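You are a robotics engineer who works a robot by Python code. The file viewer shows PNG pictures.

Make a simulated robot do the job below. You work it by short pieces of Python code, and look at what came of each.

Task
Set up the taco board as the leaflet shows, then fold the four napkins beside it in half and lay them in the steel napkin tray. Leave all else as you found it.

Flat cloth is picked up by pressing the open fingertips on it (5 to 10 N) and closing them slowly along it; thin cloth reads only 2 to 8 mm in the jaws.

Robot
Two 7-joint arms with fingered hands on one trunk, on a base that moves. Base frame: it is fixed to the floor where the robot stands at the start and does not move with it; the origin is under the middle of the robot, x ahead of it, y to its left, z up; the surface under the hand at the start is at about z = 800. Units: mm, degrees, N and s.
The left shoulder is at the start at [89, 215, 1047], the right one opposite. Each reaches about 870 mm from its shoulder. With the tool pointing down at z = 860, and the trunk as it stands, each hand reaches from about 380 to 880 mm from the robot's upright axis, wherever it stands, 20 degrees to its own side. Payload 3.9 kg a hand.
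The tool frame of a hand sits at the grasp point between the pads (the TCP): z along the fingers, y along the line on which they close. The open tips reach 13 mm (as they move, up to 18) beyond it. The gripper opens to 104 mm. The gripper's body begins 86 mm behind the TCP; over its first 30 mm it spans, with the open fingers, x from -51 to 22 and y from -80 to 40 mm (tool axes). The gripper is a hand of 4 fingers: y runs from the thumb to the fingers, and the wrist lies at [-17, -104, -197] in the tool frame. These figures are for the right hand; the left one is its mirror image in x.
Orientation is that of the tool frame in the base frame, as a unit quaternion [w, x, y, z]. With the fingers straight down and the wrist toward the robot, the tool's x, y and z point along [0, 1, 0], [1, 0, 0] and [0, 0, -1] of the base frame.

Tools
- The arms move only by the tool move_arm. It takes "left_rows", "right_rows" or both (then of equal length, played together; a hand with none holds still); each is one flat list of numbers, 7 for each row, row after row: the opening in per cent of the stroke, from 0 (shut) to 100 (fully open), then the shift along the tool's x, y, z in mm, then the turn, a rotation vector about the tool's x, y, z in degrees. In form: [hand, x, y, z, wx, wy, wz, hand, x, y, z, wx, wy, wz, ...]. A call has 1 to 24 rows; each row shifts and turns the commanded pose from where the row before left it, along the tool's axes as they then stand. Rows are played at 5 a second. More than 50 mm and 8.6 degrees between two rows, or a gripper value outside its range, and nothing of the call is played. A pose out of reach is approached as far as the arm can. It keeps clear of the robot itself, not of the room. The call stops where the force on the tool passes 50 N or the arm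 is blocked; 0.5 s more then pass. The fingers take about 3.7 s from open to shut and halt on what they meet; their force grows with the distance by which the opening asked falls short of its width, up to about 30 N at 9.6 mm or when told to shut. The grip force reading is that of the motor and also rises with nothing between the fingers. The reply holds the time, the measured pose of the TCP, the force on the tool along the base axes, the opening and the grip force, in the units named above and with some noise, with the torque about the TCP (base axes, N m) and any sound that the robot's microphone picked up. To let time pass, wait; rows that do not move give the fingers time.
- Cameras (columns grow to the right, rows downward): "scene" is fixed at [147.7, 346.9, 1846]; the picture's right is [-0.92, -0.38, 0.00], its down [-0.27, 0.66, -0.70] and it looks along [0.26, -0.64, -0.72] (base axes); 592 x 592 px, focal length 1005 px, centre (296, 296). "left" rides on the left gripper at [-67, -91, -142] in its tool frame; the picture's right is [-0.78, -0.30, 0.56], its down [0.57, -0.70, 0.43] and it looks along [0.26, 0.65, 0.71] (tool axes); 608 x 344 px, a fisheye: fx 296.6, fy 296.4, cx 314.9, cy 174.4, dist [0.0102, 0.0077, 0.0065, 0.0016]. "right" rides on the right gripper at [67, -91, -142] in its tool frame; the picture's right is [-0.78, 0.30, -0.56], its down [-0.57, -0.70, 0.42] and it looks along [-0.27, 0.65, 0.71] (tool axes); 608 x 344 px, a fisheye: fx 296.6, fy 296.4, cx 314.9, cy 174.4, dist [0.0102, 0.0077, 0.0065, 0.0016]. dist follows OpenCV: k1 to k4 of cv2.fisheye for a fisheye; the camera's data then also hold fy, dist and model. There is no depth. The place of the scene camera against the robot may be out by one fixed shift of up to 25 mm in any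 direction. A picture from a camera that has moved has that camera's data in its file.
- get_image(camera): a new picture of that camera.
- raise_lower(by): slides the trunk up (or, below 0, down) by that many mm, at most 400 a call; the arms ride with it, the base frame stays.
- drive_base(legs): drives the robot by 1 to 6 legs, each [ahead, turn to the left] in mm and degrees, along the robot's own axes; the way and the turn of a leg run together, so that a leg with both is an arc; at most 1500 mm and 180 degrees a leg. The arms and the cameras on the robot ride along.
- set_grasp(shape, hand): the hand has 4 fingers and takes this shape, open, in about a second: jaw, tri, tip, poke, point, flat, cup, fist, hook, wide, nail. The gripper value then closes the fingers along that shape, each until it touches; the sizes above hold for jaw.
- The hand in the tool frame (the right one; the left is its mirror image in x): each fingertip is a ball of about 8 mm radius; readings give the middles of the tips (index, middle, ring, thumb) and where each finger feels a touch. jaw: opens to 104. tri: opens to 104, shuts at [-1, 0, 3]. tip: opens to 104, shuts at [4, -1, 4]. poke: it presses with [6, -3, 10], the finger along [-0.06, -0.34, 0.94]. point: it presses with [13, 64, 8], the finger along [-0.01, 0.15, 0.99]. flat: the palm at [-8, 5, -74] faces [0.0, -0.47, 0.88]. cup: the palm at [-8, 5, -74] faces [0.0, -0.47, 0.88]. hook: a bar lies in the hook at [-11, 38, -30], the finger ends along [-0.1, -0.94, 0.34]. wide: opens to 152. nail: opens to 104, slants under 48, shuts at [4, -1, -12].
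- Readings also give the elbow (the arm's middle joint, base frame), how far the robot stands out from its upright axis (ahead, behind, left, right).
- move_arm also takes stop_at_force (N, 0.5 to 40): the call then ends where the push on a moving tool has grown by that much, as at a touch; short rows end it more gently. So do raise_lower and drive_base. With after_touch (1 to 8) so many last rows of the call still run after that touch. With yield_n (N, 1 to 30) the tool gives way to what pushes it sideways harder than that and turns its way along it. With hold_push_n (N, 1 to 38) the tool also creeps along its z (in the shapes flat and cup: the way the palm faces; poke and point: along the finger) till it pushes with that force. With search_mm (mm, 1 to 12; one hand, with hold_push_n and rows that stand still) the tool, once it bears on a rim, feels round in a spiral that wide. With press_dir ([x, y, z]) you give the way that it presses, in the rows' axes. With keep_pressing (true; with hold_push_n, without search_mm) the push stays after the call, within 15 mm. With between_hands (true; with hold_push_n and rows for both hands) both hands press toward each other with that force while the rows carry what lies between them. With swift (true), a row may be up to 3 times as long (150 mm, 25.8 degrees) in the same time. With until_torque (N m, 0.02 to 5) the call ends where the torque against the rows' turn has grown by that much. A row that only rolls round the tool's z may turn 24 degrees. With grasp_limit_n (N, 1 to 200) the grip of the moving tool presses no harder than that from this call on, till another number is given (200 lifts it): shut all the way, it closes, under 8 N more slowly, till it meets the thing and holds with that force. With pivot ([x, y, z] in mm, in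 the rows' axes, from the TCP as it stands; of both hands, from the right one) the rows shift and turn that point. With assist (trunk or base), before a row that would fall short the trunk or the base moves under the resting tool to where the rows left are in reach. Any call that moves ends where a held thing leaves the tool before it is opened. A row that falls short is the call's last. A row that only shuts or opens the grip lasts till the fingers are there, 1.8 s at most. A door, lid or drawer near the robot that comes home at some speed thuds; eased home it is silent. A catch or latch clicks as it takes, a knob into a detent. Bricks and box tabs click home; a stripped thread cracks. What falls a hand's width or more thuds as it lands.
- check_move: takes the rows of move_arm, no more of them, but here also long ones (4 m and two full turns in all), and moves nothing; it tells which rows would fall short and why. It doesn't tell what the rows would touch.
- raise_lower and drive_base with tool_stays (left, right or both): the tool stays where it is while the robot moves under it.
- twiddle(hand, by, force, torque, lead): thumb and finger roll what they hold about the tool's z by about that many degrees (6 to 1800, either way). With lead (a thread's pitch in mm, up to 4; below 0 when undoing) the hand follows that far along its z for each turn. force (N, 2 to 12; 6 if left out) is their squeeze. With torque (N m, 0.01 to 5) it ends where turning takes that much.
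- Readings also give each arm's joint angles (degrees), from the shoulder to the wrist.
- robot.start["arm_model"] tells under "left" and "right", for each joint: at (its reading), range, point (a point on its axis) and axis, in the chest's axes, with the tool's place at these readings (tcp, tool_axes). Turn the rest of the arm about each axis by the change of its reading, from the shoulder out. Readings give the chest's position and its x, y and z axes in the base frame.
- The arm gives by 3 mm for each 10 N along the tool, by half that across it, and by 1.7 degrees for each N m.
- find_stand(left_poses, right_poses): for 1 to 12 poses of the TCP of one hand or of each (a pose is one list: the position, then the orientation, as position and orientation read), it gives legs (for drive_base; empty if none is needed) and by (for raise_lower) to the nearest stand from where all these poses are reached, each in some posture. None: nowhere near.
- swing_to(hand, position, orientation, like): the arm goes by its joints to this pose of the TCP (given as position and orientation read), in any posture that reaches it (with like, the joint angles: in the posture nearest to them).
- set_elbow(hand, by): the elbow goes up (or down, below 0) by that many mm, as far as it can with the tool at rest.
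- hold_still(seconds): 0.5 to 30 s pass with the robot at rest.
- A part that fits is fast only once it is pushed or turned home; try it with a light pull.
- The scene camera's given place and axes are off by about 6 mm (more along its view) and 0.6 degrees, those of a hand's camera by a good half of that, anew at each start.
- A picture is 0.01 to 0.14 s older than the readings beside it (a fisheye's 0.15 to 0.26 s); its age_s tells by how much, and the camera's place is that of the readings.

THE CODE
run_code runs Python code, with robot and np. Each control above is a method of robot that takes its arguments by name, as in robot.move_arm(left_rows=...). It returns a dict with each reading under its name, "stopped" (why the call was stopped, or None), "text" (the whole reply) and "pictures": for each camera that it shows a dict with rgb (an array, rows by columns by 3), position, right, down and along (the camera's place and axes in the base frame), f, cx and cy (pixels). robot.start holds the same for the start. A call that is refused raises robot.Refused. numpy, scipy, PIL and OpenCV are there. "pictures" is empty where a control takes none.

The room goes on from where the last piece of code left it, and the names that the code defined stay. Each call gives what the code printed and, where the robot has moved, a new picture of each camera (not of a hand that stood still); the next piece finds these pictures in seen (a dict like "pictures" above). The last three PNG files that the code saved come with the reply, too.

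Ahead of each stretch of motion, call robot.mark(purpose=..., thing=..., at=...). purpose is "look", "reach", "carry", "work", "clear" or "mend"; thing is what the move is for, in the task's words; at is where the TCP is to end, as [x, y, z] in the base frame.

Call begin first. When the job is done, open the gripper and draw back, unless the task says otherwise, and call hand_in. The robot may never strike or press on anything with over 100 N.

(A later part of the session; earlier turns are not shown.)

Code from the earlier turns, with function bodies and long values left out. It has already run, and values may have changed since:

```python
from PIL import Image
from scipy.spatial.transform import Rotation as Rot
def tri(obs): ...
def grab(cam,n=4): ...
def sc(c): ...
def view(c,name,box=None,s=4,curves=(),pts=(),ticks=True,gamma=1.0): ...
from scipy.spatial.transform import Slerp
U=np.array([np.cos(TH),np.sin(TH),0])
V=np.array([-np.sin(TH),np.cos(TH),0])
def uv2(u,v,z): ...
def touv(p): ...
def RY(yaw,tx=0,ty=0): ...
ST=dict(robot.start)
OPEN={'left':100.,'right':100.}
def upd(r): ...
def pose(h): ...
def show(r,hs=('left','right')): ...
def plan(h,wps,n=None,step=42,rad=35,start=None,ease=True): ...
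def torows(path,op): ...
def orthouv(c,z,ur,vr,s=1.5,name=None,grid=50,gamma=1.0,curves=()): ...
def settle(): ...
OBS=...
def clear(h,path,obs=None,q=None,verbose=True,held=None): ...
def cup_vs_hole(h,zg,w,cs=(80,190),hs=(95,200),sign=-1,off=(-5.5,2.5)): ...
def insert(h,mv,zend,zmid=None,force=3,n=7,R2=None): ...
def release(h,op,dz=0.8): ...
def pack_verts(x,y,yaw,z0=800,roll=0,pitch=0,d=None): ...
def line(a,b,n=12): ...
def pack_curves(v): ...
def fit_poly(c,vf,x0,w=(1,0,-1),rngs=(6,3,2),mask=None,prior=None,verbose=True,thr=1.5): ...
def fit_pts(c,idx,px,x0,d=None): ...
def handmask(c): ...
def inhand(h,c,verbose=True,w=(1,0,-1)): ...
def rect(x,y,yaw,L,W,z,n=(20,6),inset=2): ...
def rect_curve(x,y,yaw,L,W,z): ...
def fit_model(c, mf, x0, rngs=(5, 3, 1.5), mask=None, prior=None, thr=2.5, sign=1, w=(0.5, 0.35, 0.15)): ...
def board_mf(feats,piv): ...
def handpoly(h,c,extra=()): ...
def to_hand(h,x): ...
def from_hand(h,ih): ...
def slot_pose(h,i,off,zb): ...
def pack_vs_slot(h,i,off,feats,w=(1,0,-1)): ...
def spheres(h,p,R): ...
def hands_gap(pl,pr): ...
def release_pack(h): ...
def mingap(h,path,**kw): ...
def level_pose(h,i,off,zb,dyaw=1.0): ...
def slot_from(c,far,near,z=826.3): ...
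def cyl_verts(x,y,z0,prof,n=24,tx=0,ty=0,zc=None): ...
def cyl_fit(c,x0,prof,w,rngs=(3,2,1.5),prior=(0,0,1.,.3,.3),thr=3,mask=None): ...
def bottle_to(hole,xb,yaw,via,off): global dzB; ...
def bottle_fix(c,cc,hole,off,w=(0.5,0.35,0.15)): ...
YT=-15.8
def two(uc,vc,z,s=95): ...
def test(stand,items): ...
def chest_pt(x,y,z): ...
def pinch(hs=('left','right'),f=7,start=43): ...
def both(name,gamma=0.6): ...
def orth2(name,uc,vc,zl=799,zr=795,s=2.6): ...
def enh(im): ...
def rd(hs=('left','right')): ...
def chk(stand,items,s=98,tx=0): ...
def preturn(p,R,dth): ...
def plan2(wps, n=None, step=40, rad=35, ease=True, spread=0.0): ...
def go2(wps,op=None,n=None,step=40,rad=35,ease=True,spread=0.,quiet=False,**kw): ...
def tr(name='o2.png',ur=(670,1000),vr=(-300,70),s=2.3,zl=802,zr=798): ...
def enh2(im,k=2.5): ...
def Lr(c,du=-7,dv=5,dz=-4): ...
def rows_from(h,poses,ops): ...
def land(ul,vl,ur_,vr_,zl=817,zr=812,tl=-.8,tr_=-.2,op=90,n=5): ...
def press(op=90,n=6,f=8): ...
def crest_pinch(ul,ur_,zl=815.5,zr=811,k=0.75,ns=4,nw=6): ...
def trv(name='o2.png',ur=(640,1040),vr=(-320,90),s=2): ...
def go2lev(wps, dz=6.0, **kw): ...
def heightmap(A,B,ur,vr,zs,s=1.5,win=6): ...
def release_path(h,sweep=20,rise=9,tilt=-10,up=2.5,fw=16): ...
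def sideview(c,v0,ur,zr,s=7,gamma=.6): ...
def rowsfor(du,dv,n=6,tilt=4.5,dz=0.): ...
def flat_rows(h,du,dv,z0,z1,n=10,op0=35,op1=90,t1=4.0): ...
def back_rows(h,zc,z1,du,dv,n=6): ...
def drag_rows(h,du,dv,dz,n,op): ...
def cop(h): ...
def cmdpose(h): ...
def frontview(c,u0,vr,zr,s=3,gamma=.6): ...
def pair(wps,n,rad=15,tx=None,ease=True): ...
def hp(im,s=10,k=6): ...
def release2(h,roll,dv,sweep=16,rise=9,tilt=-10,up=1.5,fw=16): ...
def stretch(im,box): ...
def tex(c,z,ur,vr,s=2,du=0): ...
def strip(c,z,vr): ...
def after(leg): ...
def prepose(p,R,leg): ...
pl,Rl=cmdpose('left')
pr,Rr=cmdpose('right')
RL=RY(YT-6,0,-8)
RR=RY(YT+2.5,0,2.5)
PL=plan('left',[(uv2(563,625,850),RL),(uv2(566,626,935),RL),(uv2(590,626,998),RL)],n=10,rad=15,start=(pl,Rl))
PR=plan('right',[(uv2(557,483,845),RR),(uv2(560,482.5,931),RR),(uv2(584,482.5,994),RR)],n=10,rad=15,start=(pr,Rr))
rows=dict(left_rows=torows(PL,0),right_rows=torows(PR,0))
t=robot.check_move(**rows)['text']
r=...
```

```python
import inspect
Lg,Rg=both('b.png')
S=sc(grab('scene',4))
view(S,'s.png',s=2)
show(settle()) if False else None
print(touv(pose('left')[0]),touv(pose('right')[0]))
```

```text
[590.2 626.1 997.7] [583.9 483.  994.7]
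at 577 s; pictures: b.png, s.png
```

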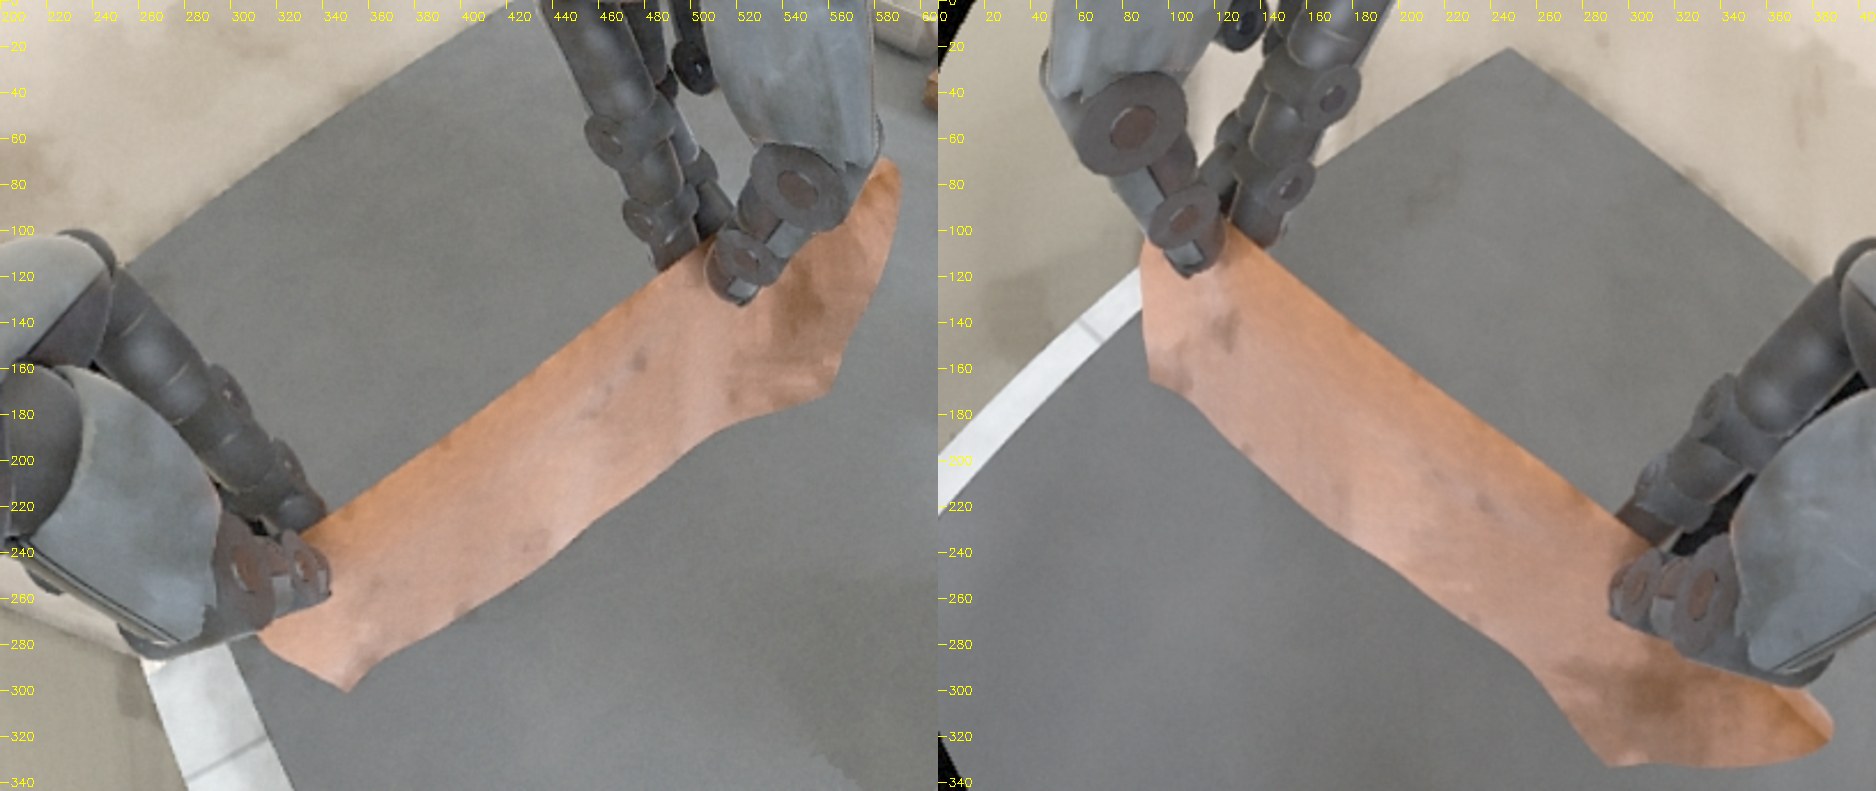

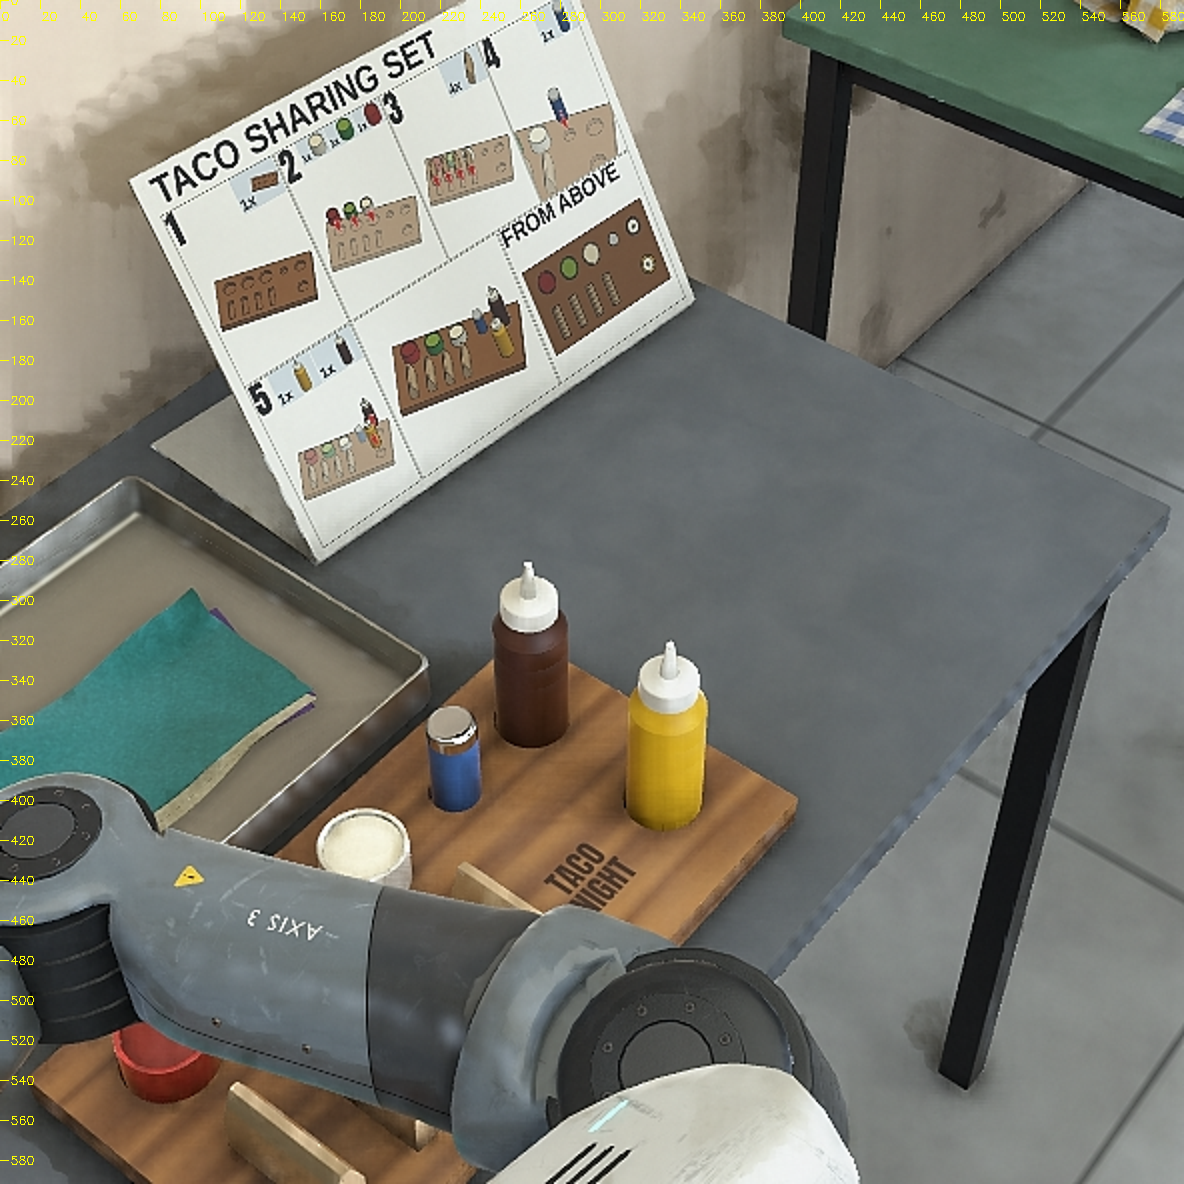

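```python
for nm,a,b in [('topR',(588,70),(388,318)),('botR',(560,170),(293,333)),('botL',(350,300),(92,166))]:
    p,e=tri([(Lg,*a),(Rg,*b)]); print(nm,touv(p),e)
Image.fromarray(np.hstack([enh2(view(Lg,None,(480,40,608,210),6,gamma=.8),1.8),enh2(view(Rg,None,(240,174,410,344),6,gamma=.8),1.8)])).save('b.png')
```

```text
topR [562.  406.9 992. ] [array([1.2, 1.9]), array([ 1.4, -1.8])]
botR [555.7 407.3 862.2] [array([1.6, 2. ]), array([ 1.3, -2.2])]
botL [575.1 654.8 883.2] [array([2.1, 3.3]), array([ 2.5, -3.3])]
at 577 s; pictures: b.png
```

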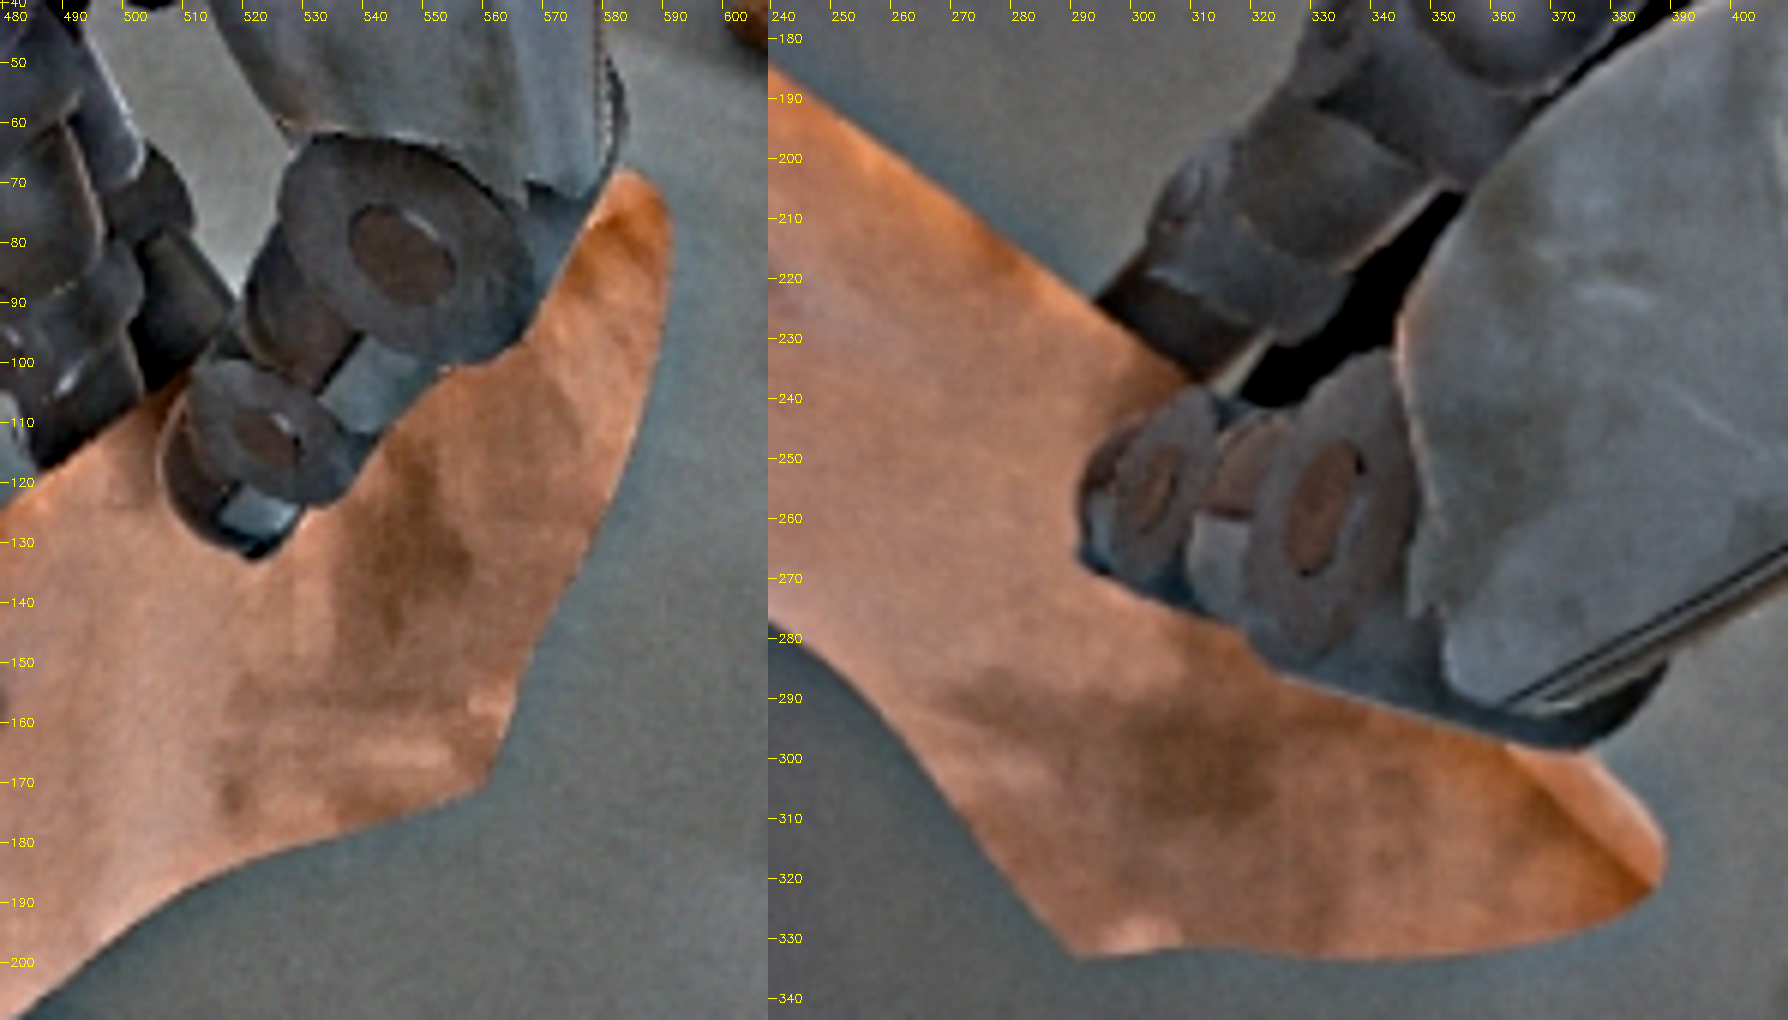

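```python
b=np.array(ST['robot x, y, heading']); print(b, U,V)
def drv(p,t,leg=(60,-38)):
    x,y,h=b; a=np.radians(leg[1]*t); h0=np.radians(h)
    d=leg[0]*t
    if abs(a)>1e-9: loc=np.array([d*np.sin(a)/a,d*(1-np.cos(a))/a])
    else: loc=np.array([d,0])
    R0=np.array([[np.cos(h0),-np.sin(h0)],[np.sin(h0),np.cos(h0)]]); Ra=np.array([[np.cos(a),-np.sin(a)],[np.sin(a),np.cos(a)]])
    q=np.array([x,y])+R0@loc+Ra@(np.array(p[:2])-[x,y]); return np.r_[q,p[2]]
for t in np.linspace(0,1,6):
    print(round(t,1),[touv(drv(p,t)) for p in (uv2(556,407,862),pose('right')[0],pose('left')[0],uv2(575,655,883))])
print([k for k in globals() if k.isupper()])
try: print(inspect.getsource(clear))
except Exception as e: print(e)
```

```text
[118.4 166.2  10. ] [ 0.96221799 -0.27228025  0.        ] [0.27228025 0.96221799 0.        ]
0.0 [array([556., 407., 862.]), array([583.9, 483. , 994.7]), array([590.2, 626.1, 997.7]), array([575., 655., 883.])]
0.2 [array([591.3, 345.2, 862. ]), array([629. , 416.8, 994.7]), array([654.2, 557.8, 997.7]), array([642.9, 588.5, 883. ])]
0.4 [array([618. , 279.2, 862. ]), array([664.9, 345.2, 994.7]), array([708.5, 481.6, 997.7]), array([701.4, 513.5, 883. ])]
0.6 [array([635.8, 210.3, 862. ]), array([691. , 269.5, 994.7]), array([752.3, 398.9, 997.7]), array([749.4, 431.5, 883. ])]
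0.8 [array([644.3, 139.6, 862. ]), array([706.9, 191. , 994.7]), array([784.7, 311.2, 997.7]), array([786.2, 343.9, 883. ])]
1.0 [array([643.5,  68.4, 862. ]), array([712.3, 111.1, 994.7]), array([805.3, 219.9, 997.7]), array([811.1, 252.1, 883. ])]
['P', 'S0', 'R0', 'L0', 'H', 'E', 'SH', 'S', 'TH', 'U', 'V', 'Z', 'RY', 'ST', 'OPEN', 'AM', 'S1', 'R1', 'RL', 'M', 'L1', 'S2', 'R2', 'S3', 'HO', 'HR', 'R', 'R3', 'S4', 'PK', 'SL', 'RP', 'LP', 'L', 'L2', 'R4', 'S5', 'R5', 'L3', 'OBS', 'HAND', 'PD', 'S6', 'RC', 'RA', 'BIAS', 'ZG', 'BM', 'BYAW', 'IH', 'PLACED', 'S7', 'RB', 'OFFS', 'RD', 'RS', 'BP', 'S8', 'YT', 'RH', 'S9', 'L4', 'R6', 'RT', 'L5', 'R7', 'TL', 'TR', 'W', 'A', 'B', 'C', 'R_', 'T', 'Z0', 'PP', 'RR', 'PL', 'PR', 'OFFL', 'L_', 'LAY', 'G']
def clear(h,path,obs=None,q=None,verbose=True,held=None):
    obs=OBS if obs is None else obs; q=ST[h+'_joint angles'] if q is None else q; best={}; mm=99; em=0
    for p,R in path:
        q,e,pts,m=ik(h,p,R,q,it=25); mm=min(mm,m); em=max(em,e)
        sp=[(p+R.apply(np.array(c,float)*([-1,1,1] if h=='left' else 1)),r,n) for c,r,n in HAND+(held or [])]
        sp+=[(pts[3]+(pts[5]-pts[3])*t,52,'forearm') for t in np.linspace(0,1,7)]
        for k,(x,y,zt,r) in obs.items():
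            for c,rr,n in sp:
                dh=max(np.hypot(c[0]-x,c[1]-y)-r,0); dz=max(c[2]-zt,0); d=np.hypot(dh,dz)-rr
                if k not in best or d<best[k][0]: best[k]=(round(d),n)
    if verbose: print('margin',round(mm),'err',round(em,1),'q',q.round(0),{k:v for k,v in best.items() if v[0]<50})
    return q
at 577 s; pictures: none, as the robot has not moved
```

```python
for k,(x,y,zt,r) in OBS.items(): print(k,touv(np.array([x,y,zt])),r)
```

```text
shaker [ 603.6 -208.5  894. ] 17
brown [ 603.5 -285.5  975. ] 8
browncap [ 603.5 -285.5  945. ] 20
brownsh [ 603.5 -285.5  919. ] 25
pack4 [ 494.3 -141.8  876. ] 12
pack4b [ 466.4 -142.4  876. ] 12
yellow [ 494.6 -286.1  975. ] 8
yellowcap [ 494.6 -286.1  945. ] 20
at 577 s; pictures: none, as the robot has not moved
```

```python
robot.mark(purpose='carry',thing='orange napkin',at=[float(x) for x in drv(pose('right')[0],1)])
r=upd(robot.drive_base(legs=[[60,-38]])); show(r)
```

```text
t 579.4 stopped: None base [176.8, 154.9, -28.3] chest z 1151.1
left [833.2 -11.5 997.5] uv [804.9 215.8 997.5] yaw -60.6 z [-0.122 -0.069 -0.99 ] F [-0.8, -0.3, -0.9] T [-0.06, -0.05, 0.05] w 0.0 g 18.5 
   tips [[-6.9, 0.1, 2.8], [11.0, -2.1, 3.2], [29.7, -5.3, -64.6], [-0.5, -16.2, 3.3]] q [87.4, 70.9, -83.7, 98.3, 100.0, -44.7, 15.2] elbow [631.1, 396.1, 1228.1]
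right [713.4 -89.1 994. ] uv [710.7 108.5 994. ] yaw -51.8 z [ 0.026  0.022 -0.999] F [-0.1, 0.8, -0.3] T [-0.06, -0.1, 0.01] w 0.0 g 18.4 
   tips [[6.9, 0.7, 3.6], [-11.7, -1.0, 4.5], [-29.9, -5.1, -64.3], [-0.1, -15.4, 3.1]] q [77.3, 30.5, -66.9, 101.8, 46.5, -103.0, 102.9] elbow [377.0, -258.7, 1129.0]
at 580 s; pictures: scene, right, left
```

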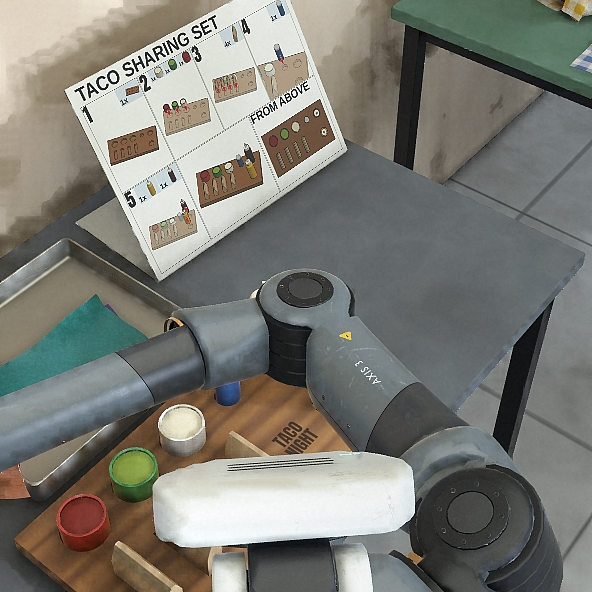

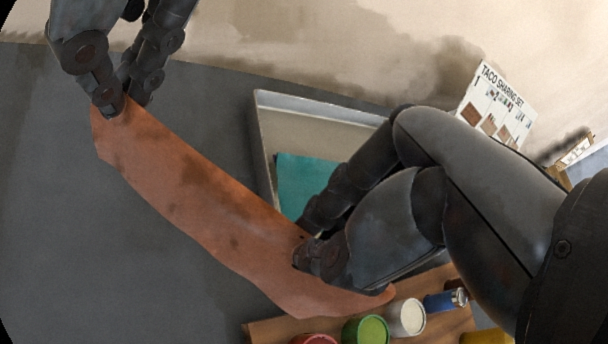

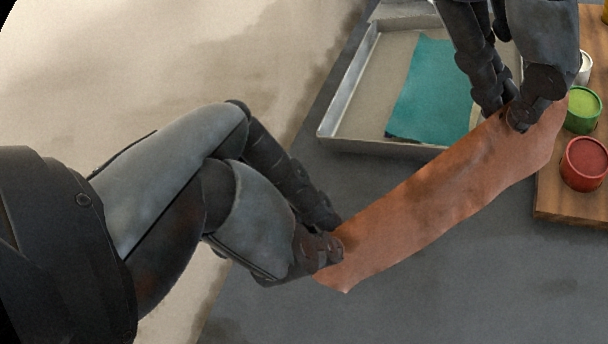

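```python
OFFL=np.array([5.,143.5,3.])
RL_=lambda t=0:RY(YT-6,t,-8); RR_=lambda t=0:RY(YT+2.5,t,2.5)
def swingpair(tr_,n=9):
    (pl,Rl),(pr,Rr)=pose('left'),pose('right')
    pr1=uv2(*tr_); pl1=uv2(*(np.array(tr_)+OFFL))
    c0,c1=(pl+pr)/2,(pl1+pr1)/2; d0,d1=(pl-pr)/2,(pl1-pr1)/2
    a0,a1=np.arctan2(d0[1],d0[0]),np.arctan2(d1[1],d1[0]); l0,l1=np.hypot(*d0[:2]),np.hypot(*d1[:2])
    w=np.ones(n); w[0]=.5; w[-1]=.35; w[-2]=.75; ts=np.cumsum(w)/w.sum()
    sl=Slerp([0,1],Rot.concatenate([Rl,RL_()])); sr=Slerp([0,1],Rot.concatenate([Rr,RR_()]))
    PL=[(pl,Rl)];PR=[(pr,Rr)]
    for t in ts:
        t=min(t,1.); a=a0+(a1-a0)*t; l=l0+(l1-l0)*t; d=np.array([l*np.cos(a),l*np.sin(a),d0[2]+(d1[2]-d0[2])*t]); c=c0+(c1-c0)*t
        PL.append((c+d,sl(t))); PR.append((c-d,sr(t)))
    return PL,PR
PL,PR=swingpair((742,-153,990),10)
print(hands_gap(PL,PR)); mingap('right',PR)
rl,rr=torows(PL,0),torows(PR,0)
print(np.linalg.norm(np.array(rl).reshape(-1,7)[:,1:4],axis=1).round(),np.linalg.norm(np.array(rl).reshape(-1,7)[:,4:],axis=1).round(1))
print(robot.check_move(left_rows=rl,right_rows=rr)['text'])
```

```text
(5, 0, 'cam', 'cam')
margin 18 err 0.0 q [ 79.  73. -77. 101.  77. -50.  38.] {}
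[13. 26. 26. 26. 27. 27. 28. 28. 21. 10.] [2.3 4.5 4.5 4.5 4.5 4.5 4.5 4.5 3.4 1.6]
every row is in reach
left fingertips at the last pose, as now bent (base frame): [[713.0, -220.0, 990.0], [718.0, -203.0, 988.0], [726.0, -175.0, 1053.0], [701.0, -208.0, 989.0]]
right fingertips at the last pose, as now bent (base frame): [[675.0, -343.0, 986.0], [669.0, -360.0, 985.0], [660.0, -381.0, 1052.0], [657.0, -346.0, 986.0]]
at 582 s; pictures: scene
```

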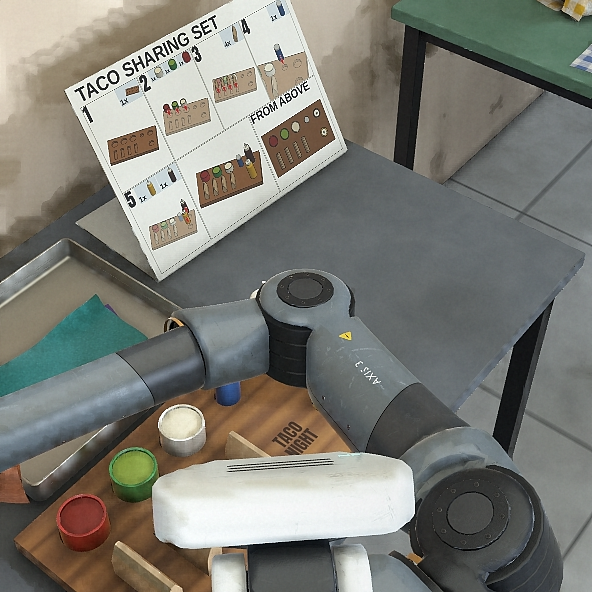

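```python
robot.mark(purpose='carry',thing='orange napkin',at=[float(x) for x in PR[-1][0]])
r=upd(robot.move_arm(left_rows=rl,right_rows=rr)); show(r)
Lg,Rg=both('b.png'); S=sc(grab('scene',5))
view(S,'s.png',(0,180,260,480),4,gamma=.8)
```

```text
t 584.3 stopped: None base [176.8, 154.9, -28.3] chest z 1150.4
left [ 716.4 -213.3  992. ] uv [747.4 -10.2 992. ] yaw -22.0 z [-0.045 -0.126 -0.991] F [-0.2, -0.4, -1.0] T [-0.1, -0.04, -0.02] w 0.0 g 18.1 
   tips [[-6.9, 0.1, 2.8], [11.0, -2.1, 3.2], [29.7, -5.3, -64.6], [-0.5, -16.2, 3.3]] q [98.3, 35.9, -91.1, 93.0, 63.3, -65.8, 96.5] elbow [631.1, 215.0, 1231.1]
right [ 671.7 -350.   990.1] uv [ 741.6 -153.9  990.1] yaw -13.5 z [ 0.008  0.045 -0.999] F [-0.3, 1.5, 0.2] T [-0.07, -0.07, -0.06] w 0.0 g 18.2 
   tips [[6.9, 0.7, 3.6], [-11.7, -1.0, 4.5], [-29.9, -5.1, -64.3], [-0.1, -15.4, 3.1]] q [62.1, 66.6, -54.1, 99.7, 69.3, -61.5, 34.5] elbow [215.2, -361.0, 1144.0]
   left joints allow a turn about the tool's z of : [120.0, -50.0]
   right joints allow a turn about the tool's z of : [30.0, -90.0]
at 585 s; pictures: scene, right, left, b.png, s.png
```

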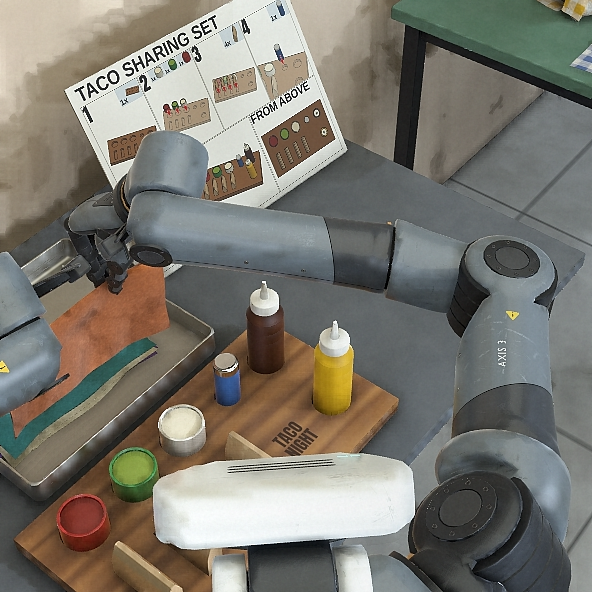

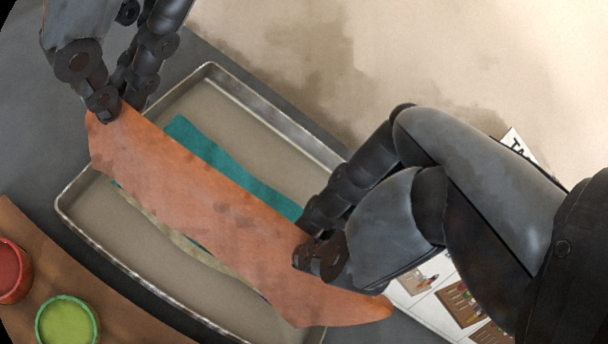

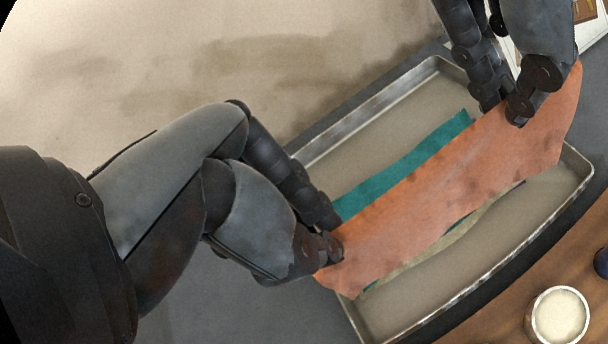

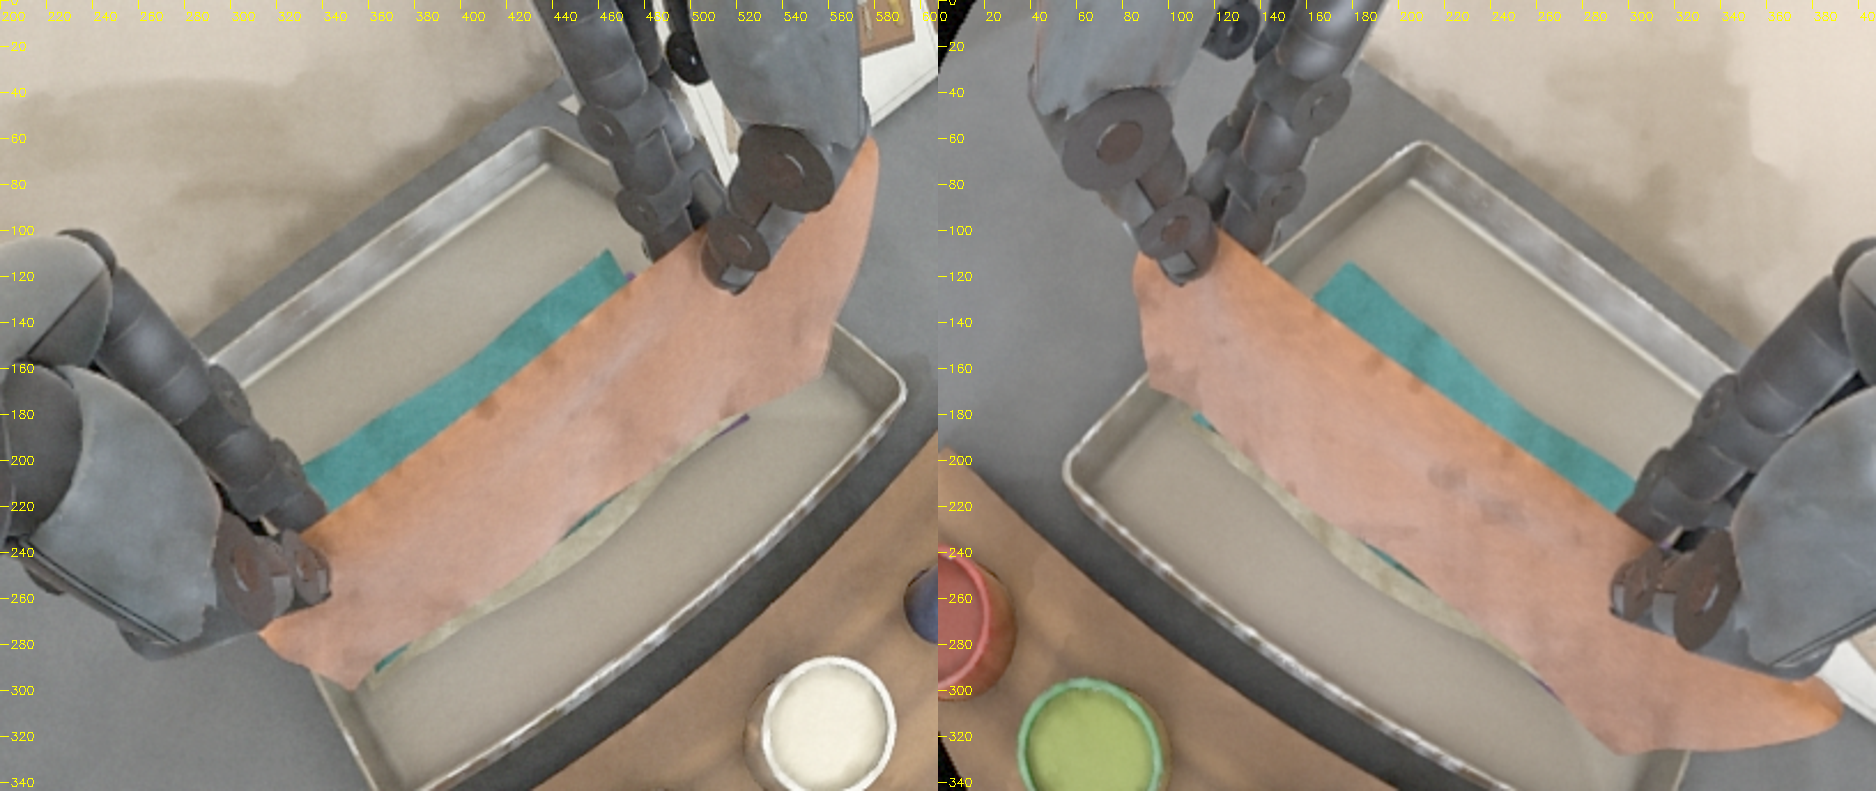

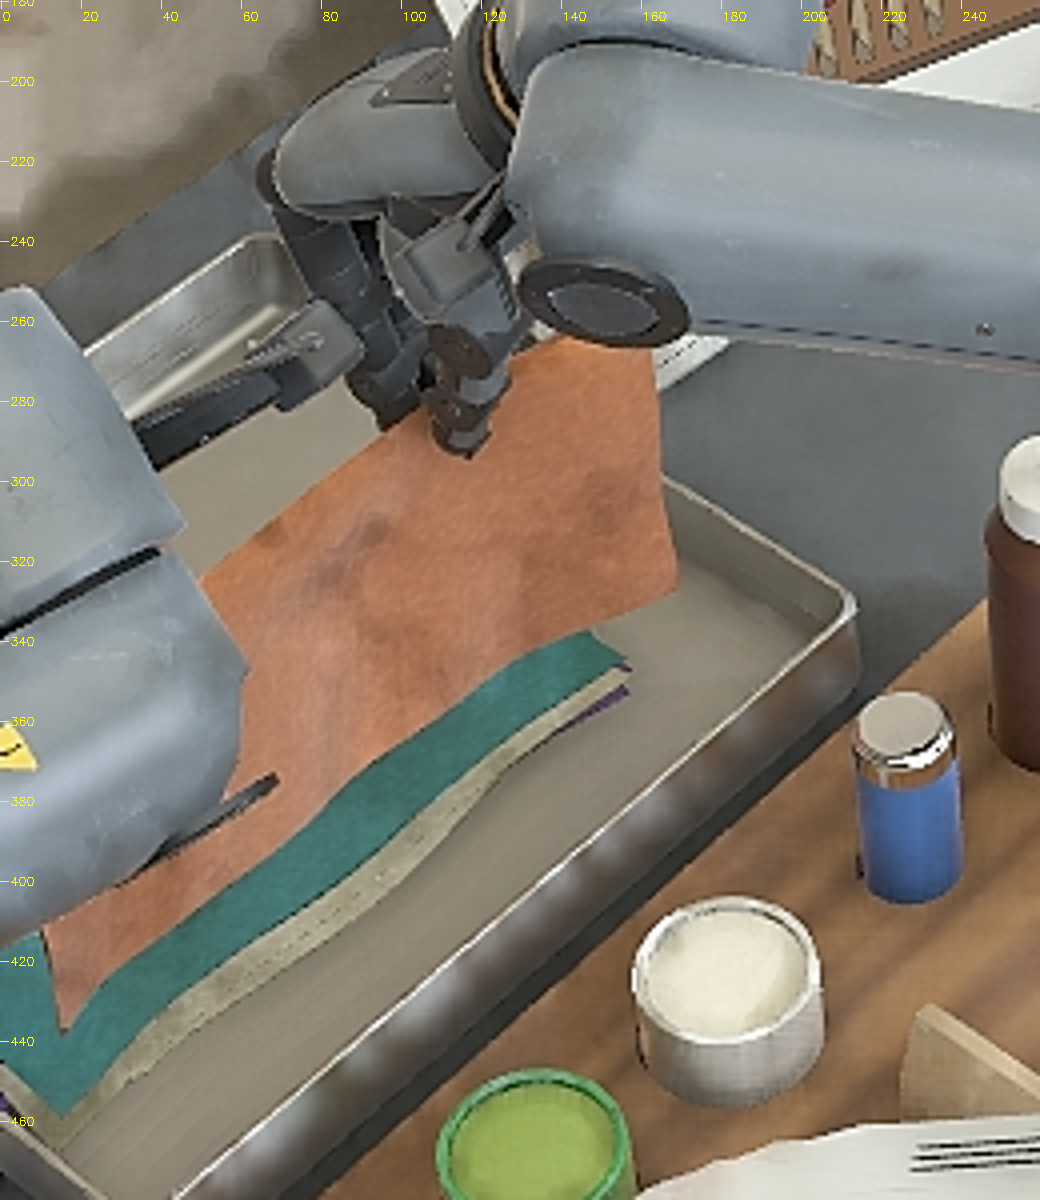

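```python
print('L',touv(pose('left')[0]),'R',touv(pose('right')[0]))
for nm,obs in [('topR',[(Lg,580,62),(Rg,391,308)]),('botR',[(Lg,557,162),(Rg,296,327),(S,169,327)]),('botL',[(Lg,354,299),(Rg,92,168),(S,16,437)])]:
    p,e=tri(obs); print(nm,touv(p),e)
def pair(wps,n,rad=15,tx=None,ease=True):
    tx=tx or [0]*len(wps)
    PR=plan('right',[(uv2(*w),RR_(t)) for w,t in zip(wps,tx)],n=n,rad=rad,ease=ease)
    PL=plan('left',[(uv2(*(np.array(w)+OFFL)),RL_(t)) for w,t in zip(wps,tx)],n=n,rad=rad,ease=ease)
    return PL,PR
v=-153
W=[(729,v,945),(745,v,924),(790,v,919),(822,v,893),(842,v,863),(850,v,837)]
PL,PR=pair(W,14,rad=15)
print(hands_gap(PL,PR)); mingap('right',PR)
rl,rr=torows(PL,0),torows(PR,0)
print(robot.check_move(left_rows=rl,right_rows=rr)['text'])
```

```text
L [747.4 -10.2 992. ] R [ 741.6 -153.9  990.1]
topR [ 727.1 -228.6  988.3] [array([1.1, 1.5]), array([ 1.1, -1.6])]
botR [ 717.4 -221.1  873.3] [array([2. , 2.5]), array([ 1.7, -2.6]), array([-0.1, -0.1])]
botL [734.6  19.3 874.9] [array([-1.6,  3.2]), array([ 3.5, -3. ]), array([2.6, 0.3])]
(6, 0, 'cam', 'cam')
margin 42 err 0.0 q [ 65.  37. -63.  56.  67. -45.  19.] {}
every row is in reach
left fingertips at the last pose, as now bent (base frame): [[816.0, -248.0, 838.0], [821.0, -231.0, 835.0], [829.0, -204.0, 900.0], [804.0, -236.0, 837.0]]
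right fingertips at the last pose, as now bent (base frame): [[780.0, -372.0, 833.0], [774.0, -389.0, 832.0], [765.0, -409.0, 899.0], [762.0, -375.0, 833.0]]
at 585 s; pictures: scene
```

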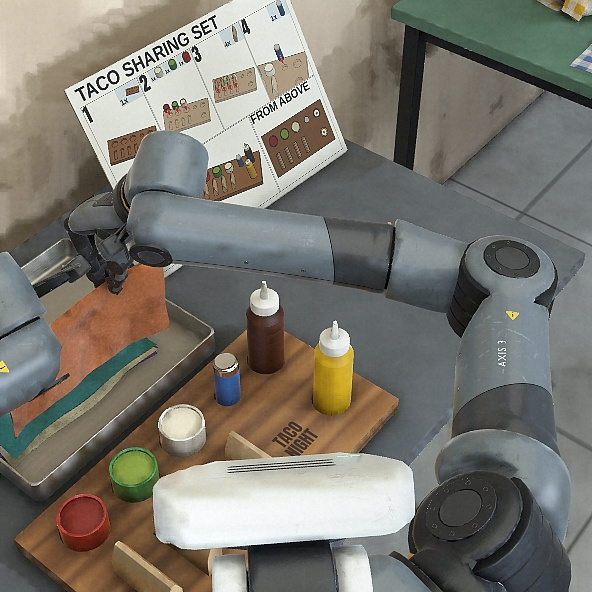

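```python
robot.mark(purpose='carry',thing='orange napkin',at=[float(x) for x in PR[-1][0]])
r=upd(robot.move_arm(left_rows=rl,right_rows=rr)); show(r)
Lg,Rg=both('b.png'); S=sc(grab('scene',5))
view(S,'s.png',(0,220,240,490),4,gamma=.8)
```

```text
t 588.3 stopped: None base [176.8, 154.9, -28.3] chest z 1151.4
left [ 819.2 -241.8  839.4] uv [854.1  -9.6 839.4] yaw -21.6 z [-0.055 -0.129 -0.99 ] F [-0.1, -0.2, -0.2] T [0.01, -0.03, 0.02] w 0.0 g 18.0 
   tips [[-6.9, 0.1, 2.8], [11.0, -2.1, 3.2], [29.7, -5.3, -64.6], [-0.5, -16.2, 3.3]] q [84.5, 15.8, -98.2, 52.3, 63.0, -46.0, 82.7] elbow [600.9, 147.1, 1126.9]
right [ 777.5 -378.4  836.4] uv [ 851.2 -152.4  836.4] yaw -13.0 z [ 0.009  0.043 -0.999] F [-0.5, 0.7, 0.2] T [-0.07, -0.07, -0.05] w 0.0 g 17.7 
   tips [[6.9, 0.7, 3.6], [-11.7, -1.0, 4.5], [-29.9, -5.1, -64.3], [0.5, -15.7, 2.7]] q [64.6, 36.8, -62.7, 55.0, 67.1, -45.4, 17.8] elbow [332.0, -290.1, 1080.0]
   left joints allow a turn about the tool's z of : [30.0, -20.0]
   right joints allow a turn about the tool's z of : [20.0, -20.0]
at 588 s; pictures: scene, right, left, b.png, s.png
```

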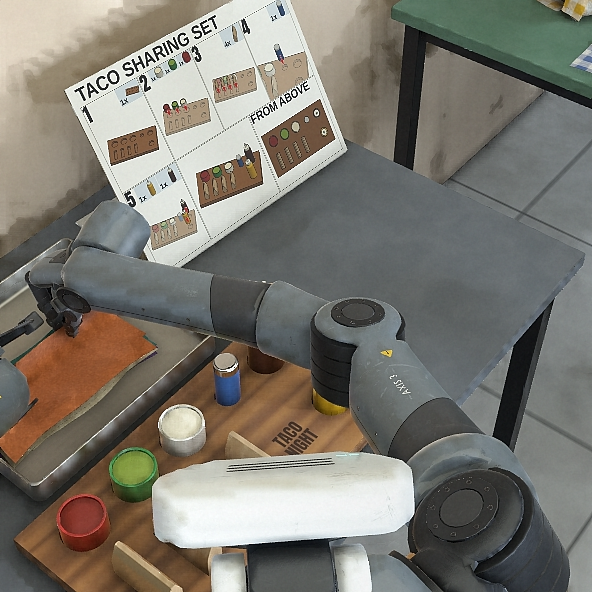

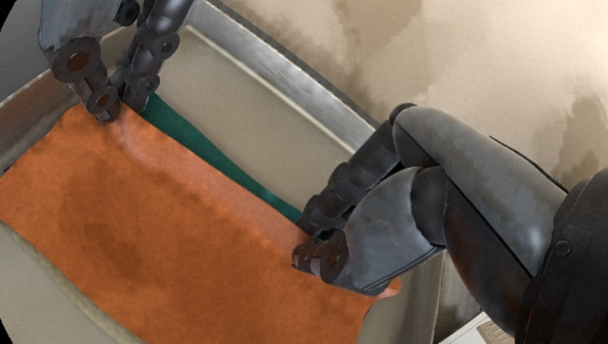

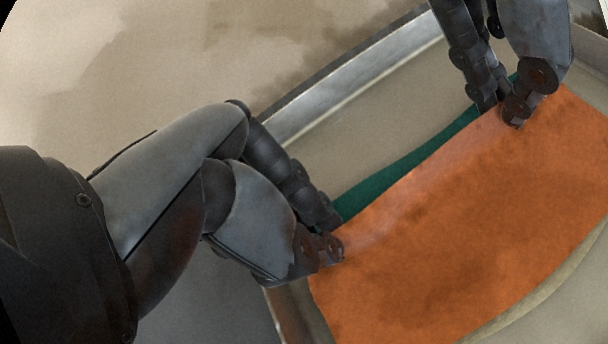

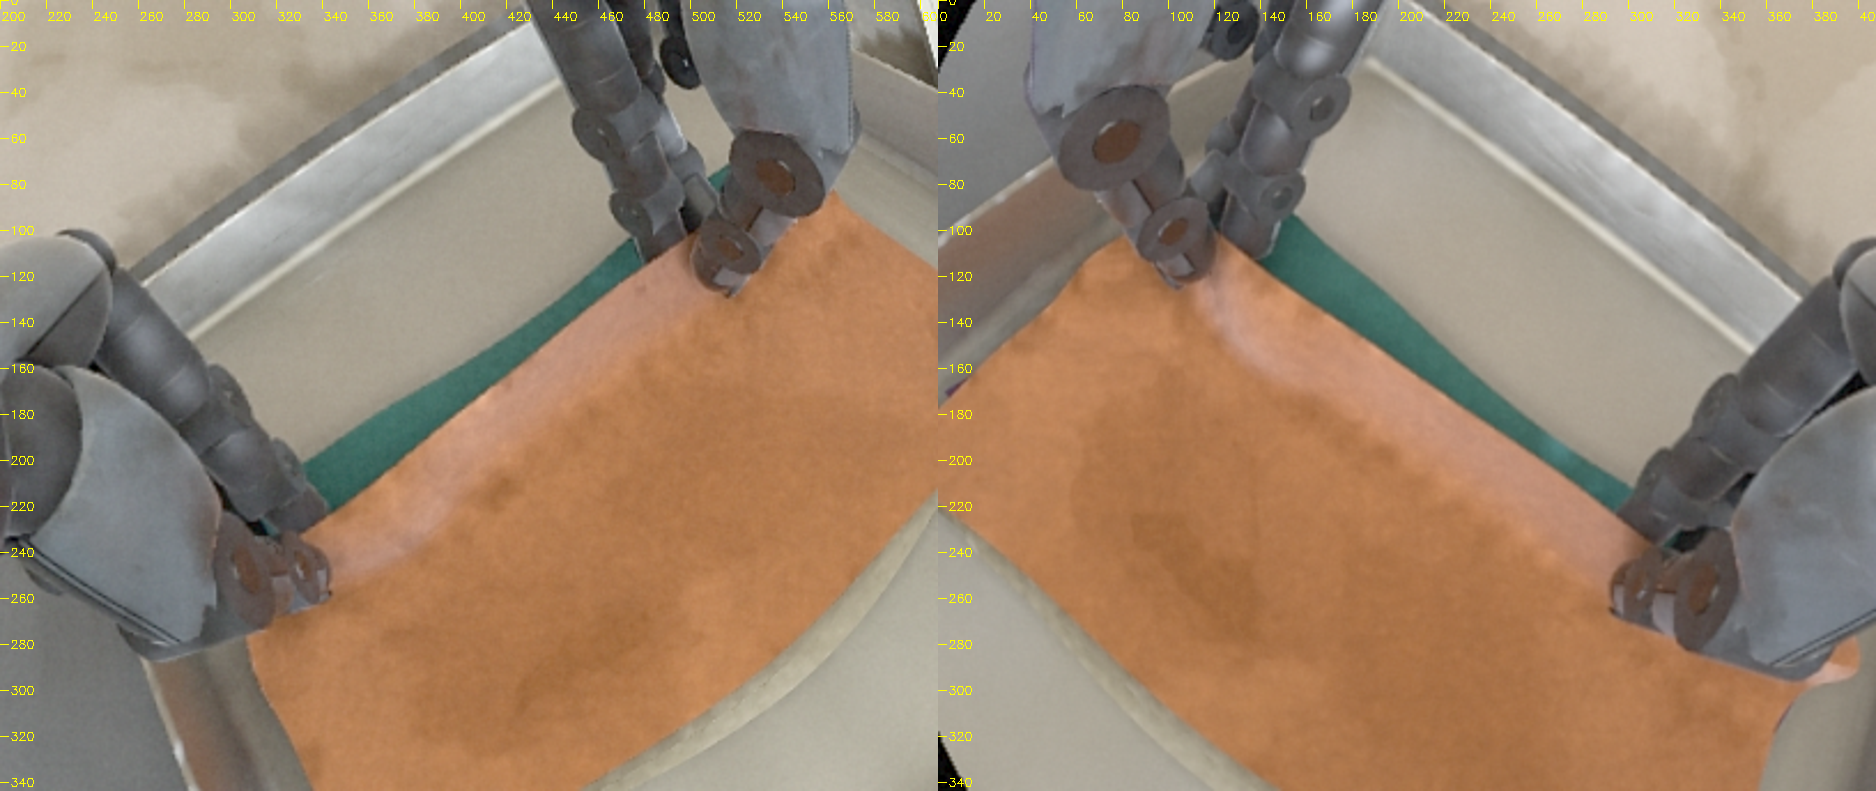

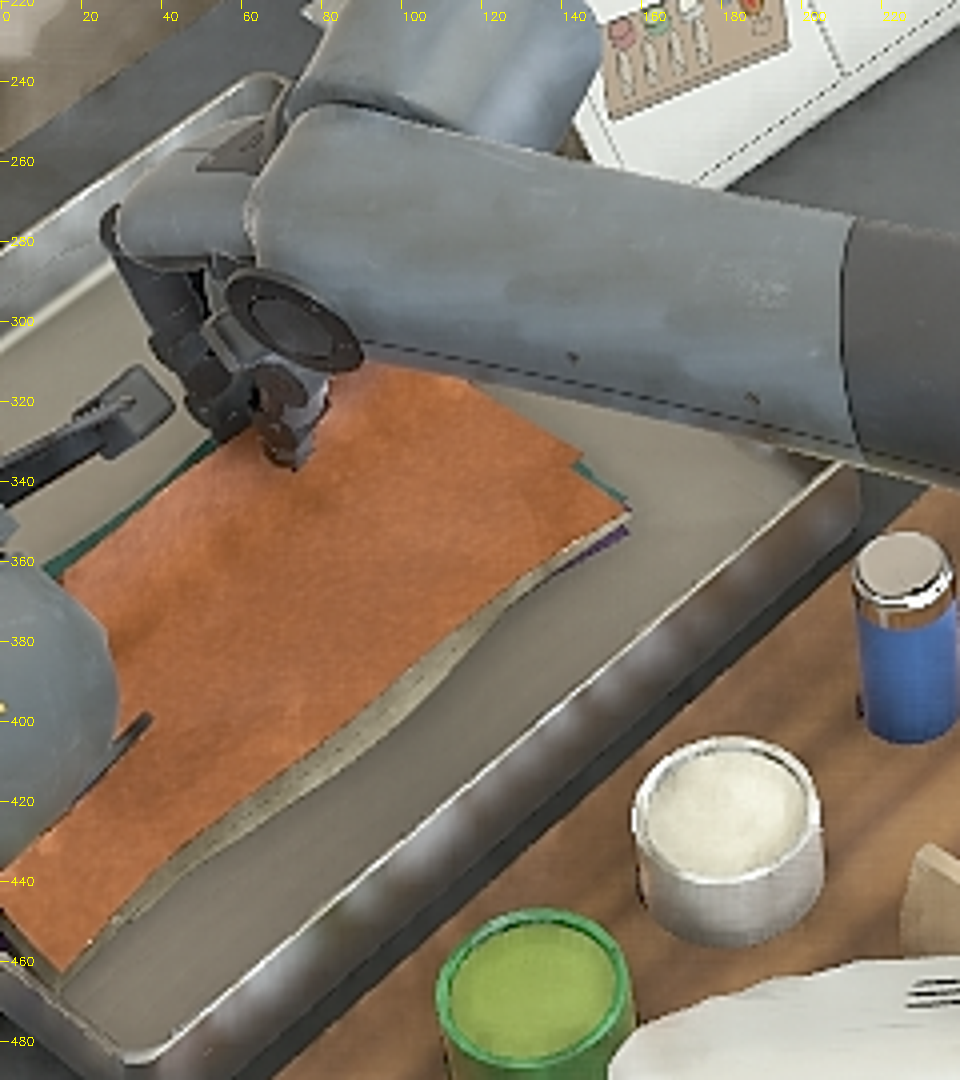

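```python
S=sc(grab('scene',10))
im=orthouv(S,808,(720,910),(-260,50),5)
Image.fromarray(enh2(im,2.0)).save('s.png')
view(S,'s2.png',(90,300,180,390),11,gamma=.8)
tr('o2.png',ur=(700,920),vr=(-280,50),s=2.8,zl=811,zr=807)
```

```text
at 588 s; pictures: s.png, s2.png, o2.png
```

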